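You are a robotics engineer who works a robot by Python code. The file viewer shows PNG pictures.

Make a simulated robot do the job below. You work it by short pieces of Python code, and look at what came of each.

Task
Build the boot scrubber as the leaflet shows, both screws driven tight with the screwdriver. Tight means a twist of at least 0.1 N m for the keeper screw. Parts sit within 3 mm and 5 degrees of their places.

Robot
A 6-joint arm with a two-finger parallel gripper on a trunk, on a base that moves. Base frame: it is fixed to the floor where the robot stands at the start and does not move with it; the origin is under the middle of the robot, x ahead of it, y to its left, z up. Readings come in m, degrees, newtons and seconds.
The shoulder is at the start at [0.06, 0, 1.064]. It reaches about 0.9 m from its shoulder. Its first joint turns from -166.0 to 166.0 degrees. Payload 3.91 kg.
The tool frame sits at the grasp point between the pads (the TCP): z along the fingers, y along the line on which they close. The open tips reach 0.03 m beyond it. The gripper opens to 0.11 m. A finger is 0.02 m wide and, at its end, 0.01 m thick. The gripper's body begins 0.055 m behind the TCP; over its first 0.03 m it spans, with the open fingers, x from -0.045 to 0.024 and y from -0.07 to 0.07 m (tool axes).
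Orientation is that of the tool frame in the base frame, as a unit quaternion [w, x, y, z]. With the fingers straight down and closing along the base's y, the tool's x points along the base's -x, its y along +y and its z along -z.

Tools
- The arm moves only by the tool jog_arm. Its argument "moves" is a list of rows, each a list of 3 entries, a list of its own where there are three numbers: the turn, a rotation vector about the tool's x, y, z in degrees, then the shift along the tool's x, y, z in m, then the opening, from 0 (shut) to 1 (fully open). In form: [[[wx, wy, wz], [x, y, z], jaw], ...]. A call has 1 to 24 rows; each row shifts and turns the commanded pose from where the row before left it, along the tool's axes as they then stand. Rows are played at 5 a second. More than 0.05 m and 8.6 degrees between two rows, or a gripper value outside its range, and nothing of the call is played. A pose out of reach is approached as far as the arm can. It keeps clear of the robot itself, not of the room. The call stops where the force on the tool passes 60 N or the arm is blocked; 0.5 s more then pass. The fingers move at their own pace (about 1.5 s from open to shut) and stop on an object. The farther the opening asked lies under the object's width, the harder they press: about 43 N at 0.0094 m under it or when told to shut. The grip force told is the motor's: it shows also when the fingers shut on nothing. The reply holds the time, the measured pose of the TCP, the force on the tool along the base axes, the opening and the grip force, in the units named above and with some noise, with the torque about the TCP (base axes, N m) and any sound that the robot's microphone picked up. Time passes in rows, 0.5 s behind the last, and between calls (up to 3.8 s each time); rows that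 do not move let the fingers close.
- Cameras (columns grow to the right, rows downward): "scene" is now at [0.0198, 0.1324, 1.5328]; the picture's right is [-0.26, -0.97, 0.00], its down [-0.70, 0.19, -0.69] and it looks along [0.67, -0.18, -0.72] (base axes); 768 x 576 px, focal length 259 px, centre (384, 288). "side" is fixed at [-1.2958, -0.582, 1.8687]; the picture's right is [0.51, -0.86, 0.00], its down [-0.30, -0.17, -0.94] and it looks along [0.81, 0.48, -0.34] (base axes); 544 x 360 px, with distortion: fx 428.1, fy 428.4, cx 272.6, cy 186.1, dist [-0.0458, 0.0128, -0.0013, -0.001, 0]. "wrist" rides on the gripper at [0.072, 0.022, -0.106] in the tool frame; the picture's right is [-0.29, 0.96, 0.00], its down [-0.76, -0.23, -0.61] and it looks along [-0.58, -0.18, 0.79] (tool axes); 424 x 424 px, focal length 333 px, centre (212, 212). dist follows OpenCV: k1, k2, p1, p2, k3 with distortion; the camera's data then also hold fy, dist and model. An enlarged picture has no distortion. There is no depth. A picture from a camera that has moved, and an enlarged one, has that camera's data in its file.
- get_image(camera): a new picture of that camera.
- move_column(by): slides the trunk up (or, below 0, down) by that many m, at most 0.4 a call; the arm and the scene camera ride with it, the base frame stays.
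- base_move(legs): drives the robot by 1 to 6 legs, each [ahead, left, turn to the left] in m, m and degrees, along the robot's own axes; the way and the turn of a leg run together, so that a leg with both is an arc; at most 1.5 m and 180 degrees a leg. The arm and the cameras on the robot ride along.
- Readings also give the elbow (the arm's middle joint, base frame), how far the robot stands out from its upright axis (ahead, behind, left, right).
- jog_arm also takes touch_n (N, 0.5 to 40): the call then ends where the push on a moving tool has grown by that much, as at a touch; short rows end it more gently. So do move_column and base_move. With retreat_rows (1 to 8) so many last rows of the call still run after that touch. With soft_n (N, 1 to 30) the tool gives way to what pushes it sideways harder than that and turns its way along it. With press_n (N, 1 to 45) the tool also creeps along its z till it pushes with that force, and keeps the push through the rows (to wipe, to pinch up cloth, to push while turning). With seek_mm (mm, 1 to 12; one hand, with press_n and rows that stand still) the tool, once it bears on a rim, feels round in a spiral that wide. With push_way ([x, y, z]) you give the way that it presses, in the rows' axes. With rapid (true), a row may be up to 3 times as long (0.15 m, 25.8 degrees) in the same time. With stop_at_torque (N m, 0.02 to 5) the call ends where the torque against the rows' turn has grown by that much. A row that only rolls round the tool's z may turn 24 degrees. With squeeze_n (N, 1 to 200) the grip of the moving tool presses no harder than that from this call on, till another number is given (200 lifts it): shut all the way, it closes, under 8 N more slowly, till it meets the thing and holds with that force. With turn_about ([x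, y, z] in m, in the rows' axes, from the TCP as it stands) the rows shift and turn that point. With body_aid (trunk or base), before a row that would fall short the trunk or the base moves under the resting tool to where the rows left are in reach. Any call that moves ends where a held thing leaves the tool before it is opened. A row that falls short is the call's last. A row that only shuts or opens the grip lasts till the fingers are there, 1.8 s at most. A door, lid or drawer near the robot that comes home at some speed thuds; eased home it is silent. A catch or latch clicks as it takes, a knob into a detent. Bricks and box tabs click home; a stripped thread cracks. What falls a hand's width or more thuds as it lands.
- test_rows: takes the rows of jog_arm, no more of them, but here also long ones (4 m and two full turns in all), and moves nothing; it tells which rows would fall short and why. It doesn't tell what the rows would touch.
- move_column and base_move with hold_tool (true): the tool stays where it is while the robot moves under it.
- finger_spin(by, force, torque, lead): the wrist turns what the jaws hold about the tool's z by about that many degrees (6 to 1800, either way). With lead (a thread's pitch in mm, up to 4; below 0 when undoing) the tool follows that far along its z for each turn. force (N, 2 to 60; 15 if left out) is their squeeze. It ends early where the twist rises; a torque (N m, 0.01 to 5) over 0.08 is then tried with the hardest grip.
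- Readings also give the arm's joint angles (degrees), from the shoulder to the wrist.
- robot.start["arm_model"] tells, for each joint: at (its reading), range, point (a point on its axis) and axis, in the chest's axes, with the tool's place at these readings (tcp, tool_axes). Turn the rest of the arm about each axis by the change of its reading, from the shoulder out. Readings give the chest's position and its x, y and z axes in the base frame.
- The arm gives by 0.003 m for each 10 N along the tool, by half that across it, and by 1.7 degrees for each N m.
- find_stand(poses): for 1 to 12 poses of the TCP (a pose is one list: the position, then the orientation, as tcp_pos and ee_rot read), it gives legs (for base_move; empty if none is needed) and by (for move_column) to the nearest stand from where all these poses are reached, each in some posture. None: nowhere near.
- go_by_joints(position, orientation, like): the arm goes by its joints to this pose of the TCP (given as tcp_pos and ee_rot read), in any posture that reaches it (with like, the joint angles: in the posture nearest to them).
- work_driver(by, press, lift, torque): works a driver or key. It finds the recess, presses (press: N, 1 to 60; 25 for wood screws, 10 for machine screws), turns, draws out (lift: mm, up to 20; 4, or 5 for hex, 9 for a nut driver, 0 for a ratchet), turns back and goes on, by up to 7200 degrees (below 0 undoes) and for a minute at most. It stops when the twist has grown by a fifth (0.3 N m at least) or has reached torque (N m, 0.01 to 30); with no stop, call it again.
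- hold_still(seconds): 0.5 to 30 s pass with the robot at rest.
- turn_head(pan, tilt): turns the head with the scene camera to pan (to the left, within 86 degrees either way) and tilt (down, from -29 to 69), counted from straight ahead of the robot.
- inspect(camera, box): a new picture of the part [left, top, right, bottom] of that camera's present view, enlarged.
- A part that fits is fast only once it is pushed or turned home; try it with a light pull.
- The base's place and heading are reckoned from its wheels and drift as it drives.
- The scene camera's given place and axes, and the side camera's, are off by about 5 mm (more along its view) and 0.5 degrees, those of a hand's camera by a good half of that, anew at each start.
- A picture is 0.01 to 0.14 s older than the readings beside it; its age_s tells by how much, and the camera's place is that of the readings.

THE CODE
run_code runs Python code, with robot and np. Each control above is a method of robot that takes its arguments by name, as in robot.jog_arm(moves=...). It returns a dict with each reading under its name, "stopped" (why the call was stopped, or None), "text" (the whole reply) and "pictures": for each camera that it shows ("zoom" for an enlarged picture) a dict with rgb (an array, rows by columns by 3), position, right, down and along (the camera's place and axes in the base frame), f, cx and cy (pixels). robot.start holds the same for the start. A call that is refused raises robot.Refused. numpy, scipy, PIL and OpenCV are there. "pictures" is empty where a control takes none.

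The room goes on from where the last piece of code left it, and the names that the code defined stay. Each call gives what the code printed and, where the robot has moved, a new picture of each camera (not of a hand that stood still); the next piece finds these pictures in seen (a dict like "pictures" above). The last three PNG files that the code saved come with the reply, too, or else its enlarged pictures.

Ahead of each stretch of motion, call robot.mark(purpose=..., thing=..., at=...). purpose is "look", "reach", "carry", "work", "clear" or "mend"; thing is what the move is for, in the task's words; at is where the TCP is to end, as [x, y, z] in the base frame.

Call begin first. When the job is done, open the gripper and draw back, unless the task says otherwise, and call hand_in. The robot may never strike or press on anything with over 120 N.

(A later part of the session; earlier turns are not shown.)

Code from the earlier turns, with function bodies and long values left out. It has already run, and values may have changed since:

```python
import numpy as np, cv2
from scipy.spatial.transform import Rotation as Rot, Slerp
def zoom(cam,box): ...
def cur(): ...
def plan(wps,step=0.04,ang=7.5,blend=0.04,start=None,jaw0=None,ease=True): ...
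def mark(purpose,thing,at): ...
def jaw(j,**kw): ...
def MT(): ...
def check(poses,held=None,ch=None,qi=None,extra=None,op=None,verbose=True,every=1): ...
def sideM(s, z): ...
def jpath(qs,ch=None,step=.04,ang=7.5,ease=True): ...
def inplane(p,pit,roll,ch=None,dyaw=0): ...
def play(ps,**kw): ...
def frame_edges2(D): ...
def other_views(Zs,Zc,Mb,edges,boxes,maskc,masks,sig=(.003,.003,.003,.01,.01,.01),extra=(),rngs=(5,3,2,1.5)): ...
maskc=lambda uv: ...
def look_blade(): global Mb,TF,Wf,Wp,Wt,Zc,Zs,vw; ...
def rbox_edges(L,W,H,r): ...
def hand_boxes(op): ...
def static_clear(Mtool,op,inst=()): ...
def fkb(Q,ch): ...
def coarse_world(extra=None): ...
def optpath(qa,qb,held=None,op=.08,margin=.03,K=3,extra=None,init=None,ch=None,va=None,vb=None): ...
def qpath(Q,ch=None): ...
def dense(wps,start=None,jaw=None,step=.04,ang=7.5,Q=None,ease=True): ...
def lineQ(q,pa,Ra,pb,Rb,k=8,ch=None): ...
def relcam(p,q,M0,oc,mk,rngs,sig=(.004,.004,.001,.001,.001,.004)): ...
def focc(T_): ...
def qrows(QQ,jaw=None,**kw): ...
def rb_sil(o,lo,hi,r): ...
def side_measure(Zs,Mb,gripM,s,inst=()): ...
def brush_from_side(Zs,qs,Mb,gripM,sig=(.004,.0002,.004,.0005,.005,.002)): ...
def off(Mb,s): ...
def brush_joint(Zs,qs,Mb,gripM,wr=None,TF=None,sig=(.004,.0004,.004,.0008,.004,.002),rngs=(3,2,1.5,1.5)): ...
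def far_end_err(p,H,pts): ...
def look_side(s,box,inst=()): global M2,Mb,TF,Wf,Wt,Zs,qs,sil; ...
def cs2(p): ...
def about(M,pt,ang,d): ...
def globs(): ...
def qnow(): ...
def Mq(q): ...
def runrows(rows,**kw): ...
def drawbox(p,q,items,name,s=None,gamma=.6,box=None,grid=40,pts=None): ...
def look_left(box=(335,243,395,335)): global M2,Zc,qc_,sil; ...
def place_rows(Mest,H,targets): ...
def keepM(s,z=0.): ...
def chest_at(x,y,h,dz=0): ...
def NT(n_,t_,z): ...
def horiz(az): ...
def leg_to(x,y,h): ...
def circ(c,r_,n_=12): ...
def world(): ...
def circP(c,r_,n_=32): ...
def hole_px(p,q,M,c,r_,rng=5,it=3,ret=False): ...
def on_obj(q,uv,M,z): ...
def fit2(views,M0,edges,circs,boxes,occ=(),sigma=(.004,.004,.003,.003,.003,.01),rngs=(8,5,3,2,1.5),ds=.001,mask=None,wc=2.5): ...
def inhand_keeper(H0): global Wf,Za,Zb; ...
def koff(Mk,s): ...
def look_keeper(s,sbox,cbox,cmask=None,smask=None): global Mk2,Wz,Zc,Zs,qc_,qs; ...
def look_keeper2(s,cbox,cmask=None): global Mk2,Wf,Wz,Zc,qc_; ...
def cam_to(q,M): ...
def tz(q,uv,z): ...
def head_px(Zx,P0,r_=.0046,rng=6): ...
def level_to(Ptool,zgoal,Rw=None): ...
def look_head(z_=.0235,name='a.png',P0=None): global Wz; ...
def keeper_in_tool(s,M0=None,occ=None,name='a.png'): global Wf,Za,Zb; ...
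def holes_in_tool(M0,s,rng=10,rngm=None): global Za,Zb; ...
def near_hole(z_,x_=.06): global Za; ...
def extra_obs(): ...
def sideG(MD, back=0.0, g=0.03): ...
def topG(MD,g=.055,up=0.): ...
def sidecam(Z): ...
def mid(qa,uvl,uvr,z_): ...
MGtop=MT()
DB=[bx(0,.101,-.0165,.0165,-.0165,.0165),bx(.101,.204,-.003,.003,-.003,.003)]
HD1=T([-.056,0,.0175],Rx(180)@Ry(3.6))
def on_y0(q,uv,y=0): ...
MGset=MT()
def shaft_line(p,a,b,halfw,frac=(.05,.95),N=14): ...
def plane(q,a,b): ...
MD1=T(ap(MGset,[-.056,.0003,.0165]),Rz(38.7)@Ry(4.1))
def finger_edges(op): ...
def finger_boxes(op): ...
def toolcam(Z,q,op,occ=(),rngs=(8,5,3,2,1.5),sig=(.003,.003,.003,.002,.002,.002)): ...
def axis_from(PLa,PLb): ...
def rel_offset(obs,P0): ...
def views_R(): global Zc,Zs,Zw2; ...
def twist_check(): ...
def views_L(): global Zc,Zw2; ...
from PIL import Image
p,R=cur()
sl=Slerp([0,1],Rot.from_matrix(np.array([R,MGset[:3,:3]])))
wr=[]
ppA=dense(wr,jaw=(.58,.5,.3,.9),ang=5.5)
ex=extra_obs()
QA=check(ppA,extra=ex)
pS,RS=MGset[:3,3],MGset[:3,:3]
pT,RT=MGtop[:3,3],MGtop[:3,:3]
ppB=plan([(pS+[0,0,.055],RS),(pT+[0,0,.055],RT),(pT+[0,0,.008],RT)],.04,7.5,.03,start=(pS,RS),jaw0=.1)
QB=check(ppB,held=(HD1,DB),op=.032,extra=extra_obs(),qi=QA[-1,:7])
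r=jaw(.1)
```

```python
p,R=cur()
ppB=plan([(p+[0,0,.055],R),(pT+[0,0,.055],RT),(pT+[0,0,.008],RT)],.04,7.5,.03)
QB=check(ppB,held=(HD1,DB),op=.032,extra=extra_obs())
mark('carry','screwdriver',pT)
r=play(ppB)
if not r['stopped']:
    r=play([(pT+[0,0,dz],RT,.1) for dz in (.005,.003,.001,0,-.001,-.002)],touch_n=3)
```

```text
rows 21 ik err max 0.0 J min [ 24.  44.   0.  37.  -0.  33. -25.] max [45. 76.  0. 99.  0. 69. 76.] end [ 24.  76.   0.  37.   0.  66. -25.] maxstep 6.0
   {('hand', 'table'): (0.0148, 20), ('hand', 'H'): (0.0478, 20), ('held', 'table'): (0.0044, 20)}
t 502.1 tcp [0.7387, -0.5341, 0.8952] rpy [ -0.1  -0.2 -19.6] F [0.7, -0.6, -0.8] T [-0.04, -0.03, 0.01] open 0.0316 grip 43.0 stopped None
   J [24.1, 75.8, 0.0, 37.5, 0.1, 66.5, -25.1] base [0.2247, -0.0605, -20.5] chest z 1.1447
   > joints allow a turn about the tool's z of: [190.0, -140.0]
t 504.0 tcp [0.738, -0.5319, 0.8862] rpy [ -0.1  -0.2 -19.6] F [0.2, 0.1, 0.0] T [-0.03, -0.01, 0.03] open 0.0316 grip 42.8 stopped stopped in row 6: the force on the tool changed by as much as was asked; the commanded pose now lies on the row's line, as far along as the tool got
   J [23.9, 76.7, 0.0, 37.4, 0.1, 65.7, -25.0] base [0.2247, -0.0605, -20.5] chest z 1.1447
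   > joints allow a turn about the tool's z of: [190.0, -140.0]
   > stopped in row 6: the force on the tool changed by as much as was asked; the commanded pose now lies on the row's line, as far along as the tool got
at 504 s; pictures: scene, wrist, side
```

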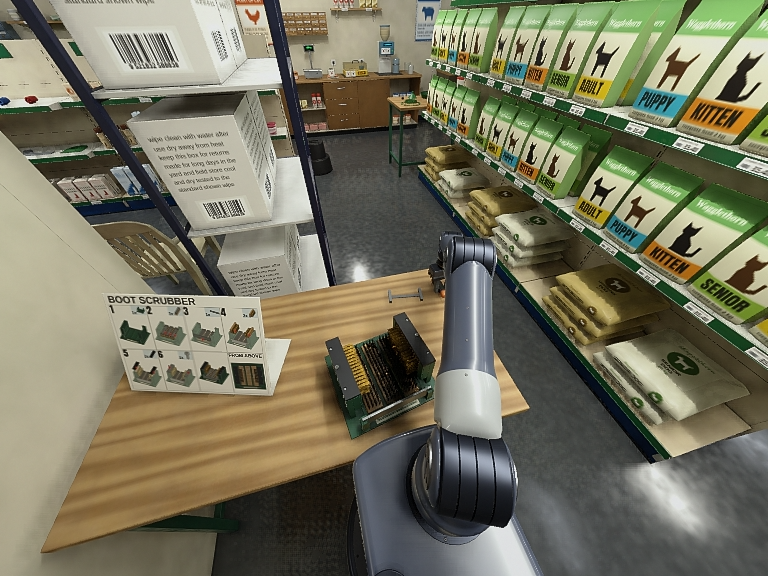

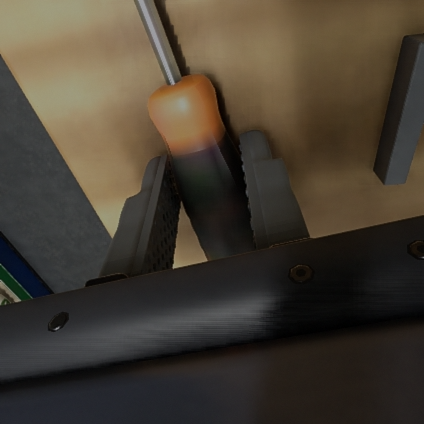

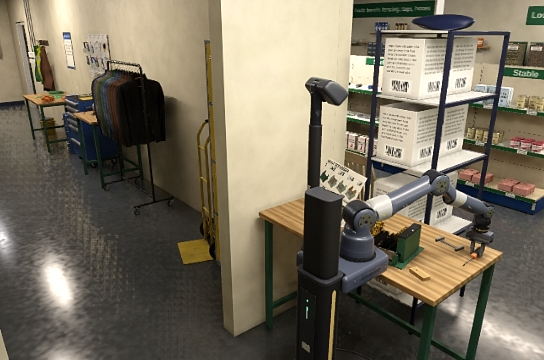

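```python
pEnd=np.array([.60,-.56,1.06])
mark('clear','screwdriver',pEnd)
r=jaw(.5)
p,R=cur()
ppC=plan([(p+[0,0,.075],R,.5),(pEnd,R,1.0)],.04,7.5,.04)
ex=extra_obs(); ex['drv']=(MT()@HD1,DB)
QC=check(ppC,extra=ex)
```

```text
t 504.8 tcp [0.7379, -0.5319, 0.8863] rpy [ -0.1  -0.1 -19.6] F [-0.3, -0.3, 0.6] T [-0.01, -0.01, 0.01] open 0.0546 grip 0.0 stopped None
   J [23.9, 76.7, 0.0, 37.3, 0.1, 65.8, -25.0] base [0.2247, -0.0605, -20.5] chest z 1.1447
   > mean force: [0.12, -0.16, -0.28]
   > joints allow a turn about the tool's z of: [190.0, -140.0]
rows 8 ik err max 0.0 J min [ 24.  51.   0.  39.  -0.  67. -37.] max [ 36.  75.   0.  57.  -0.  72. -25.] end [ 36.  51.   0.  57.  -0.  72. -37.] maxstep 5.0
   {('hand', 'table'): (0.0254, 0), ('hand', 'H'): (0.0381, 0), ('hand', 'drv'): (0.011, 0)}
at 505 s; pictures: scene, wrist, side
```

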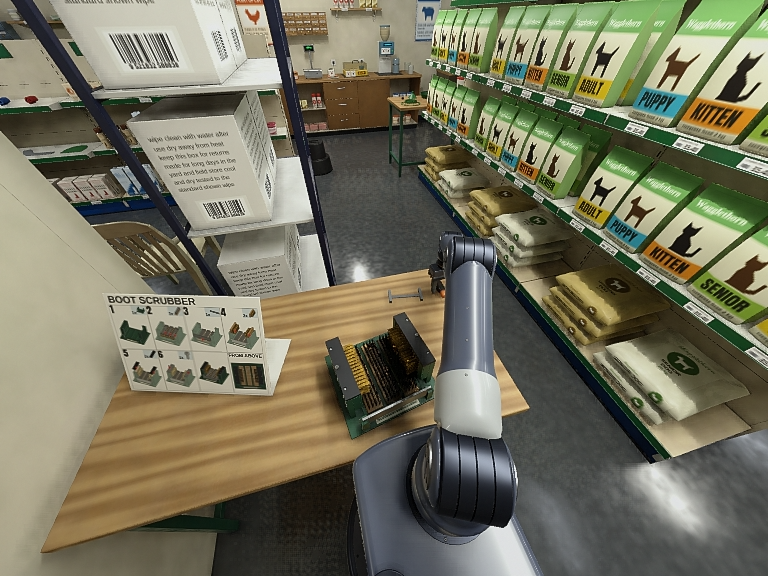

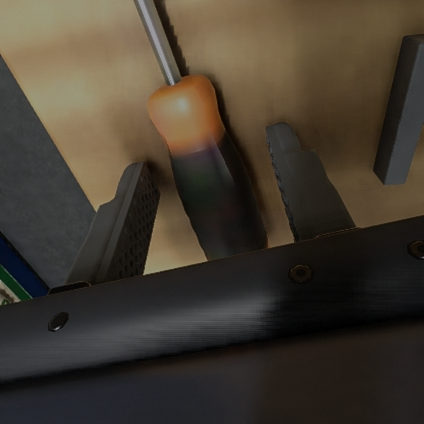

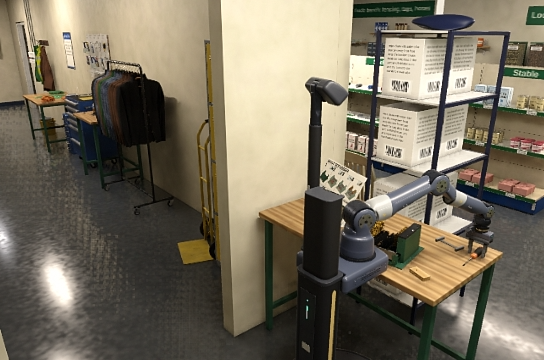

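```python
pEnd=np.array([.53,-.57,1.06])
mark('clear','screwdriver',pEnd)
p,R=cur()
ppC=plan([(p+[0,0,.08],R,.5),(pEnd,R,1.0)],.04,7.5,.04)
QC=check(ppC,extra=ex)
r=play(ppC)
```

```text
rows 10 ik err max 0.0 J min [ 24.  47.   0.  39.  -0.  67. -43.] max [ 42.  75.   0.  65.   0.  71. -25.] end [ 42.  47.   0.  65.   0.  68. -43.] maxstep 6.0
   {('hand', 'table'): (0.0245, 0), ('hand', 'H'): (0.0378, 0), ('hand', 'drv'): (0.011, 0)}
t 507.3 tcp [0.5347, -0.5699, 1.0597] rpy [  0.2  -0.1 -19.3] F [-0.3, -0.8, -0.5] T [-0.01, 0.02, 0.01] open 0.1084 grip 0.1 stopped None
   J [42.2, 47.2, 0.0, 63.7, 0.2, 69.2, -43.3] base [0.2247, -0.0605, -20.5] chest z 1.1441
   > joints allow a turn about the tool's z of: [210.0, -130.0]
at 507 s; pictures: scene, wrist, side
```

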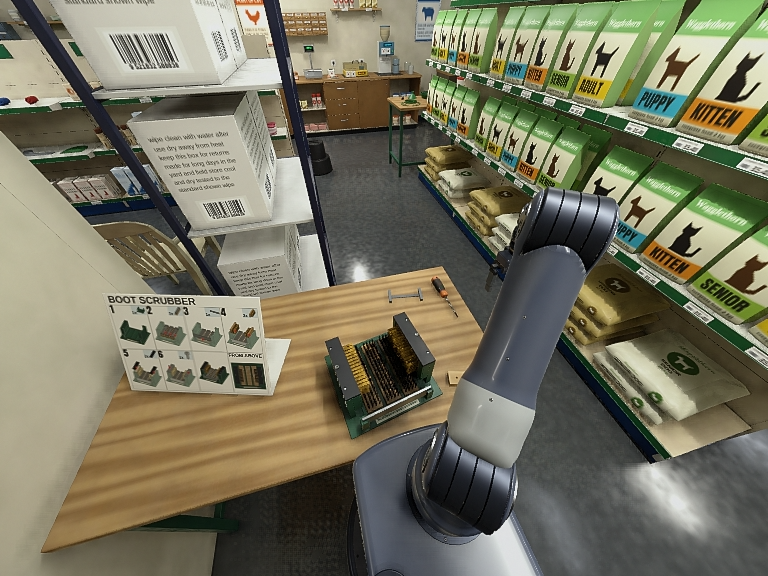

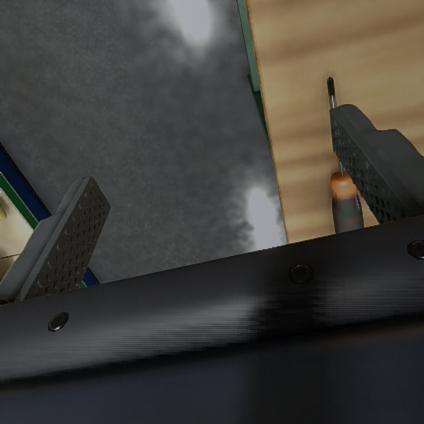

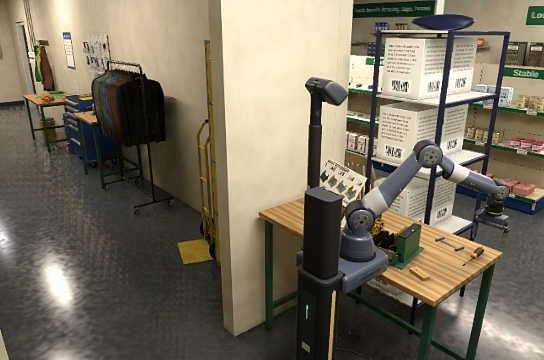

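```python
z1=zoom('scene',(300,300,470,450)); Image.fromarray(z1['rgb']).save('f1.png')
z2=zoom('scene',(100,285,275,400)); Image.fromarray(z2['rgb']).save('f2.png')
a=robot.start['pictures']['side']['rgb']; b=robot.get_image(camera='side')['pictures']['side']['rgb']
bx_=(330,150,520,320)
A=Image.fromarray(a).crop(bx_).resize((760,680),Image.BICUBIC); B=Image.fromarray(b).crop(bx_).resize((760,680),Image.BICUBIC)
C=Image.new('RGB',(1520,680)); C.paste(A,(0,0)); C.paste(B,(760,0)); C.save('f3.png')
```

```text
at 507 s; pictures: f1.png, f2.png, f3.png
```

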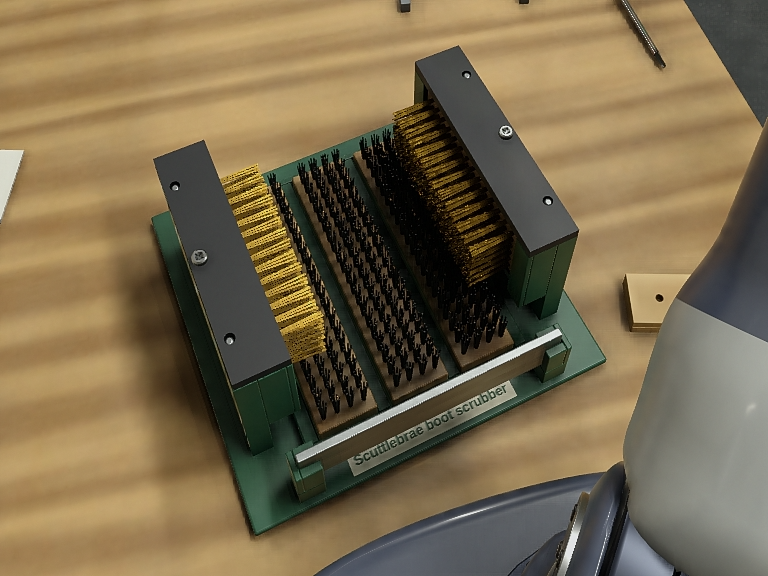

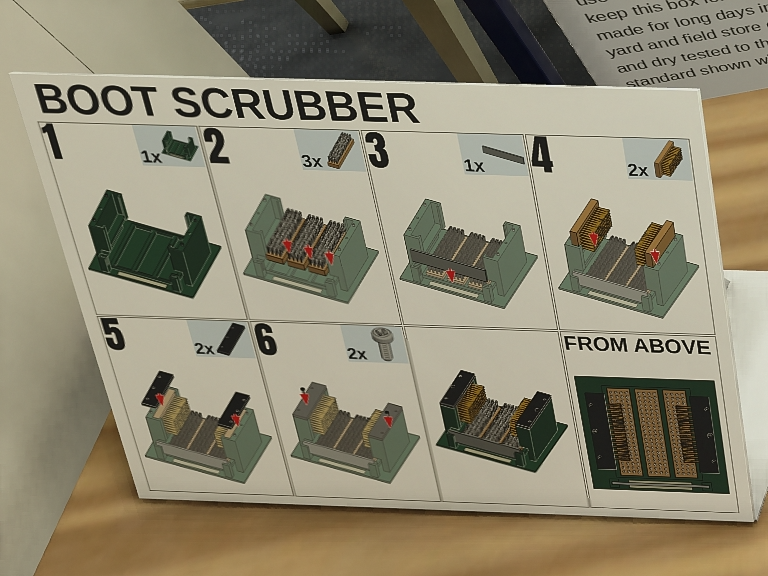

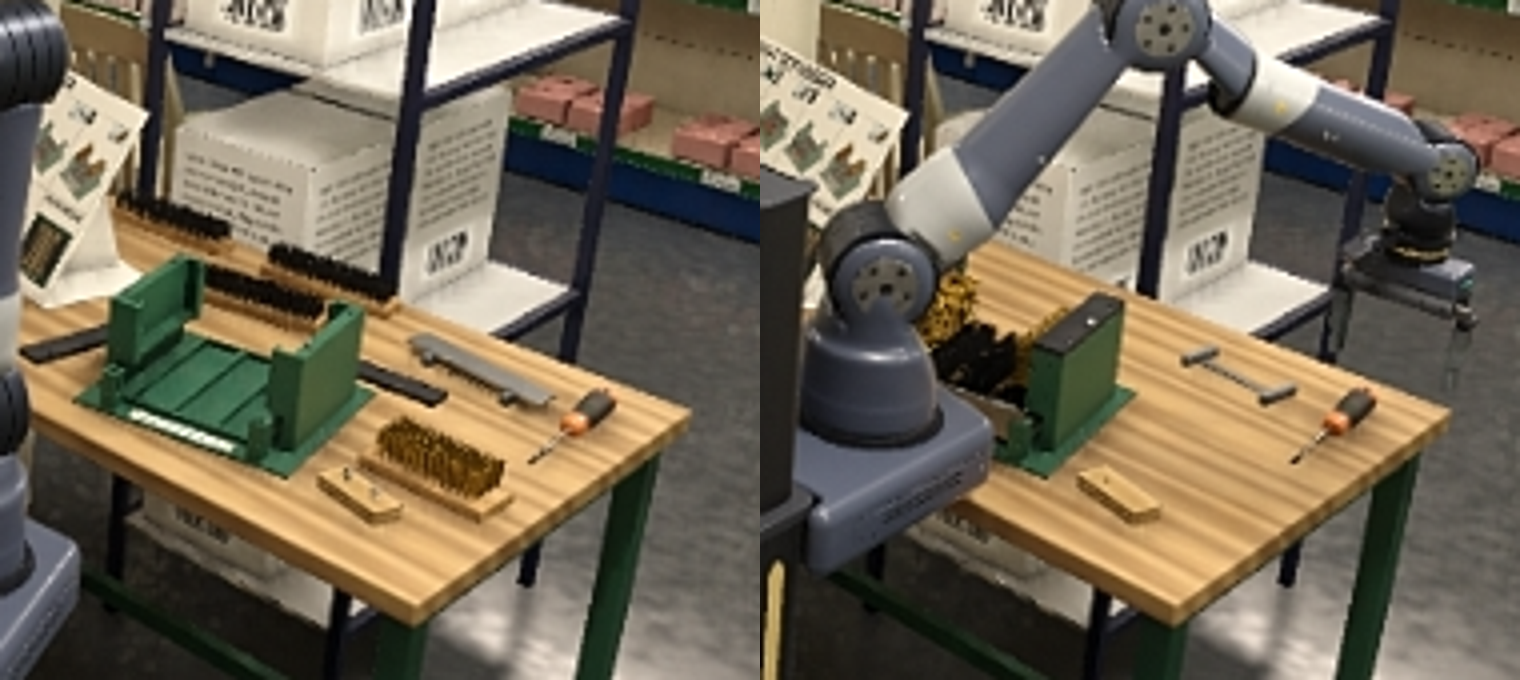

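Request:
hand_in()

```text
Handed in.
```

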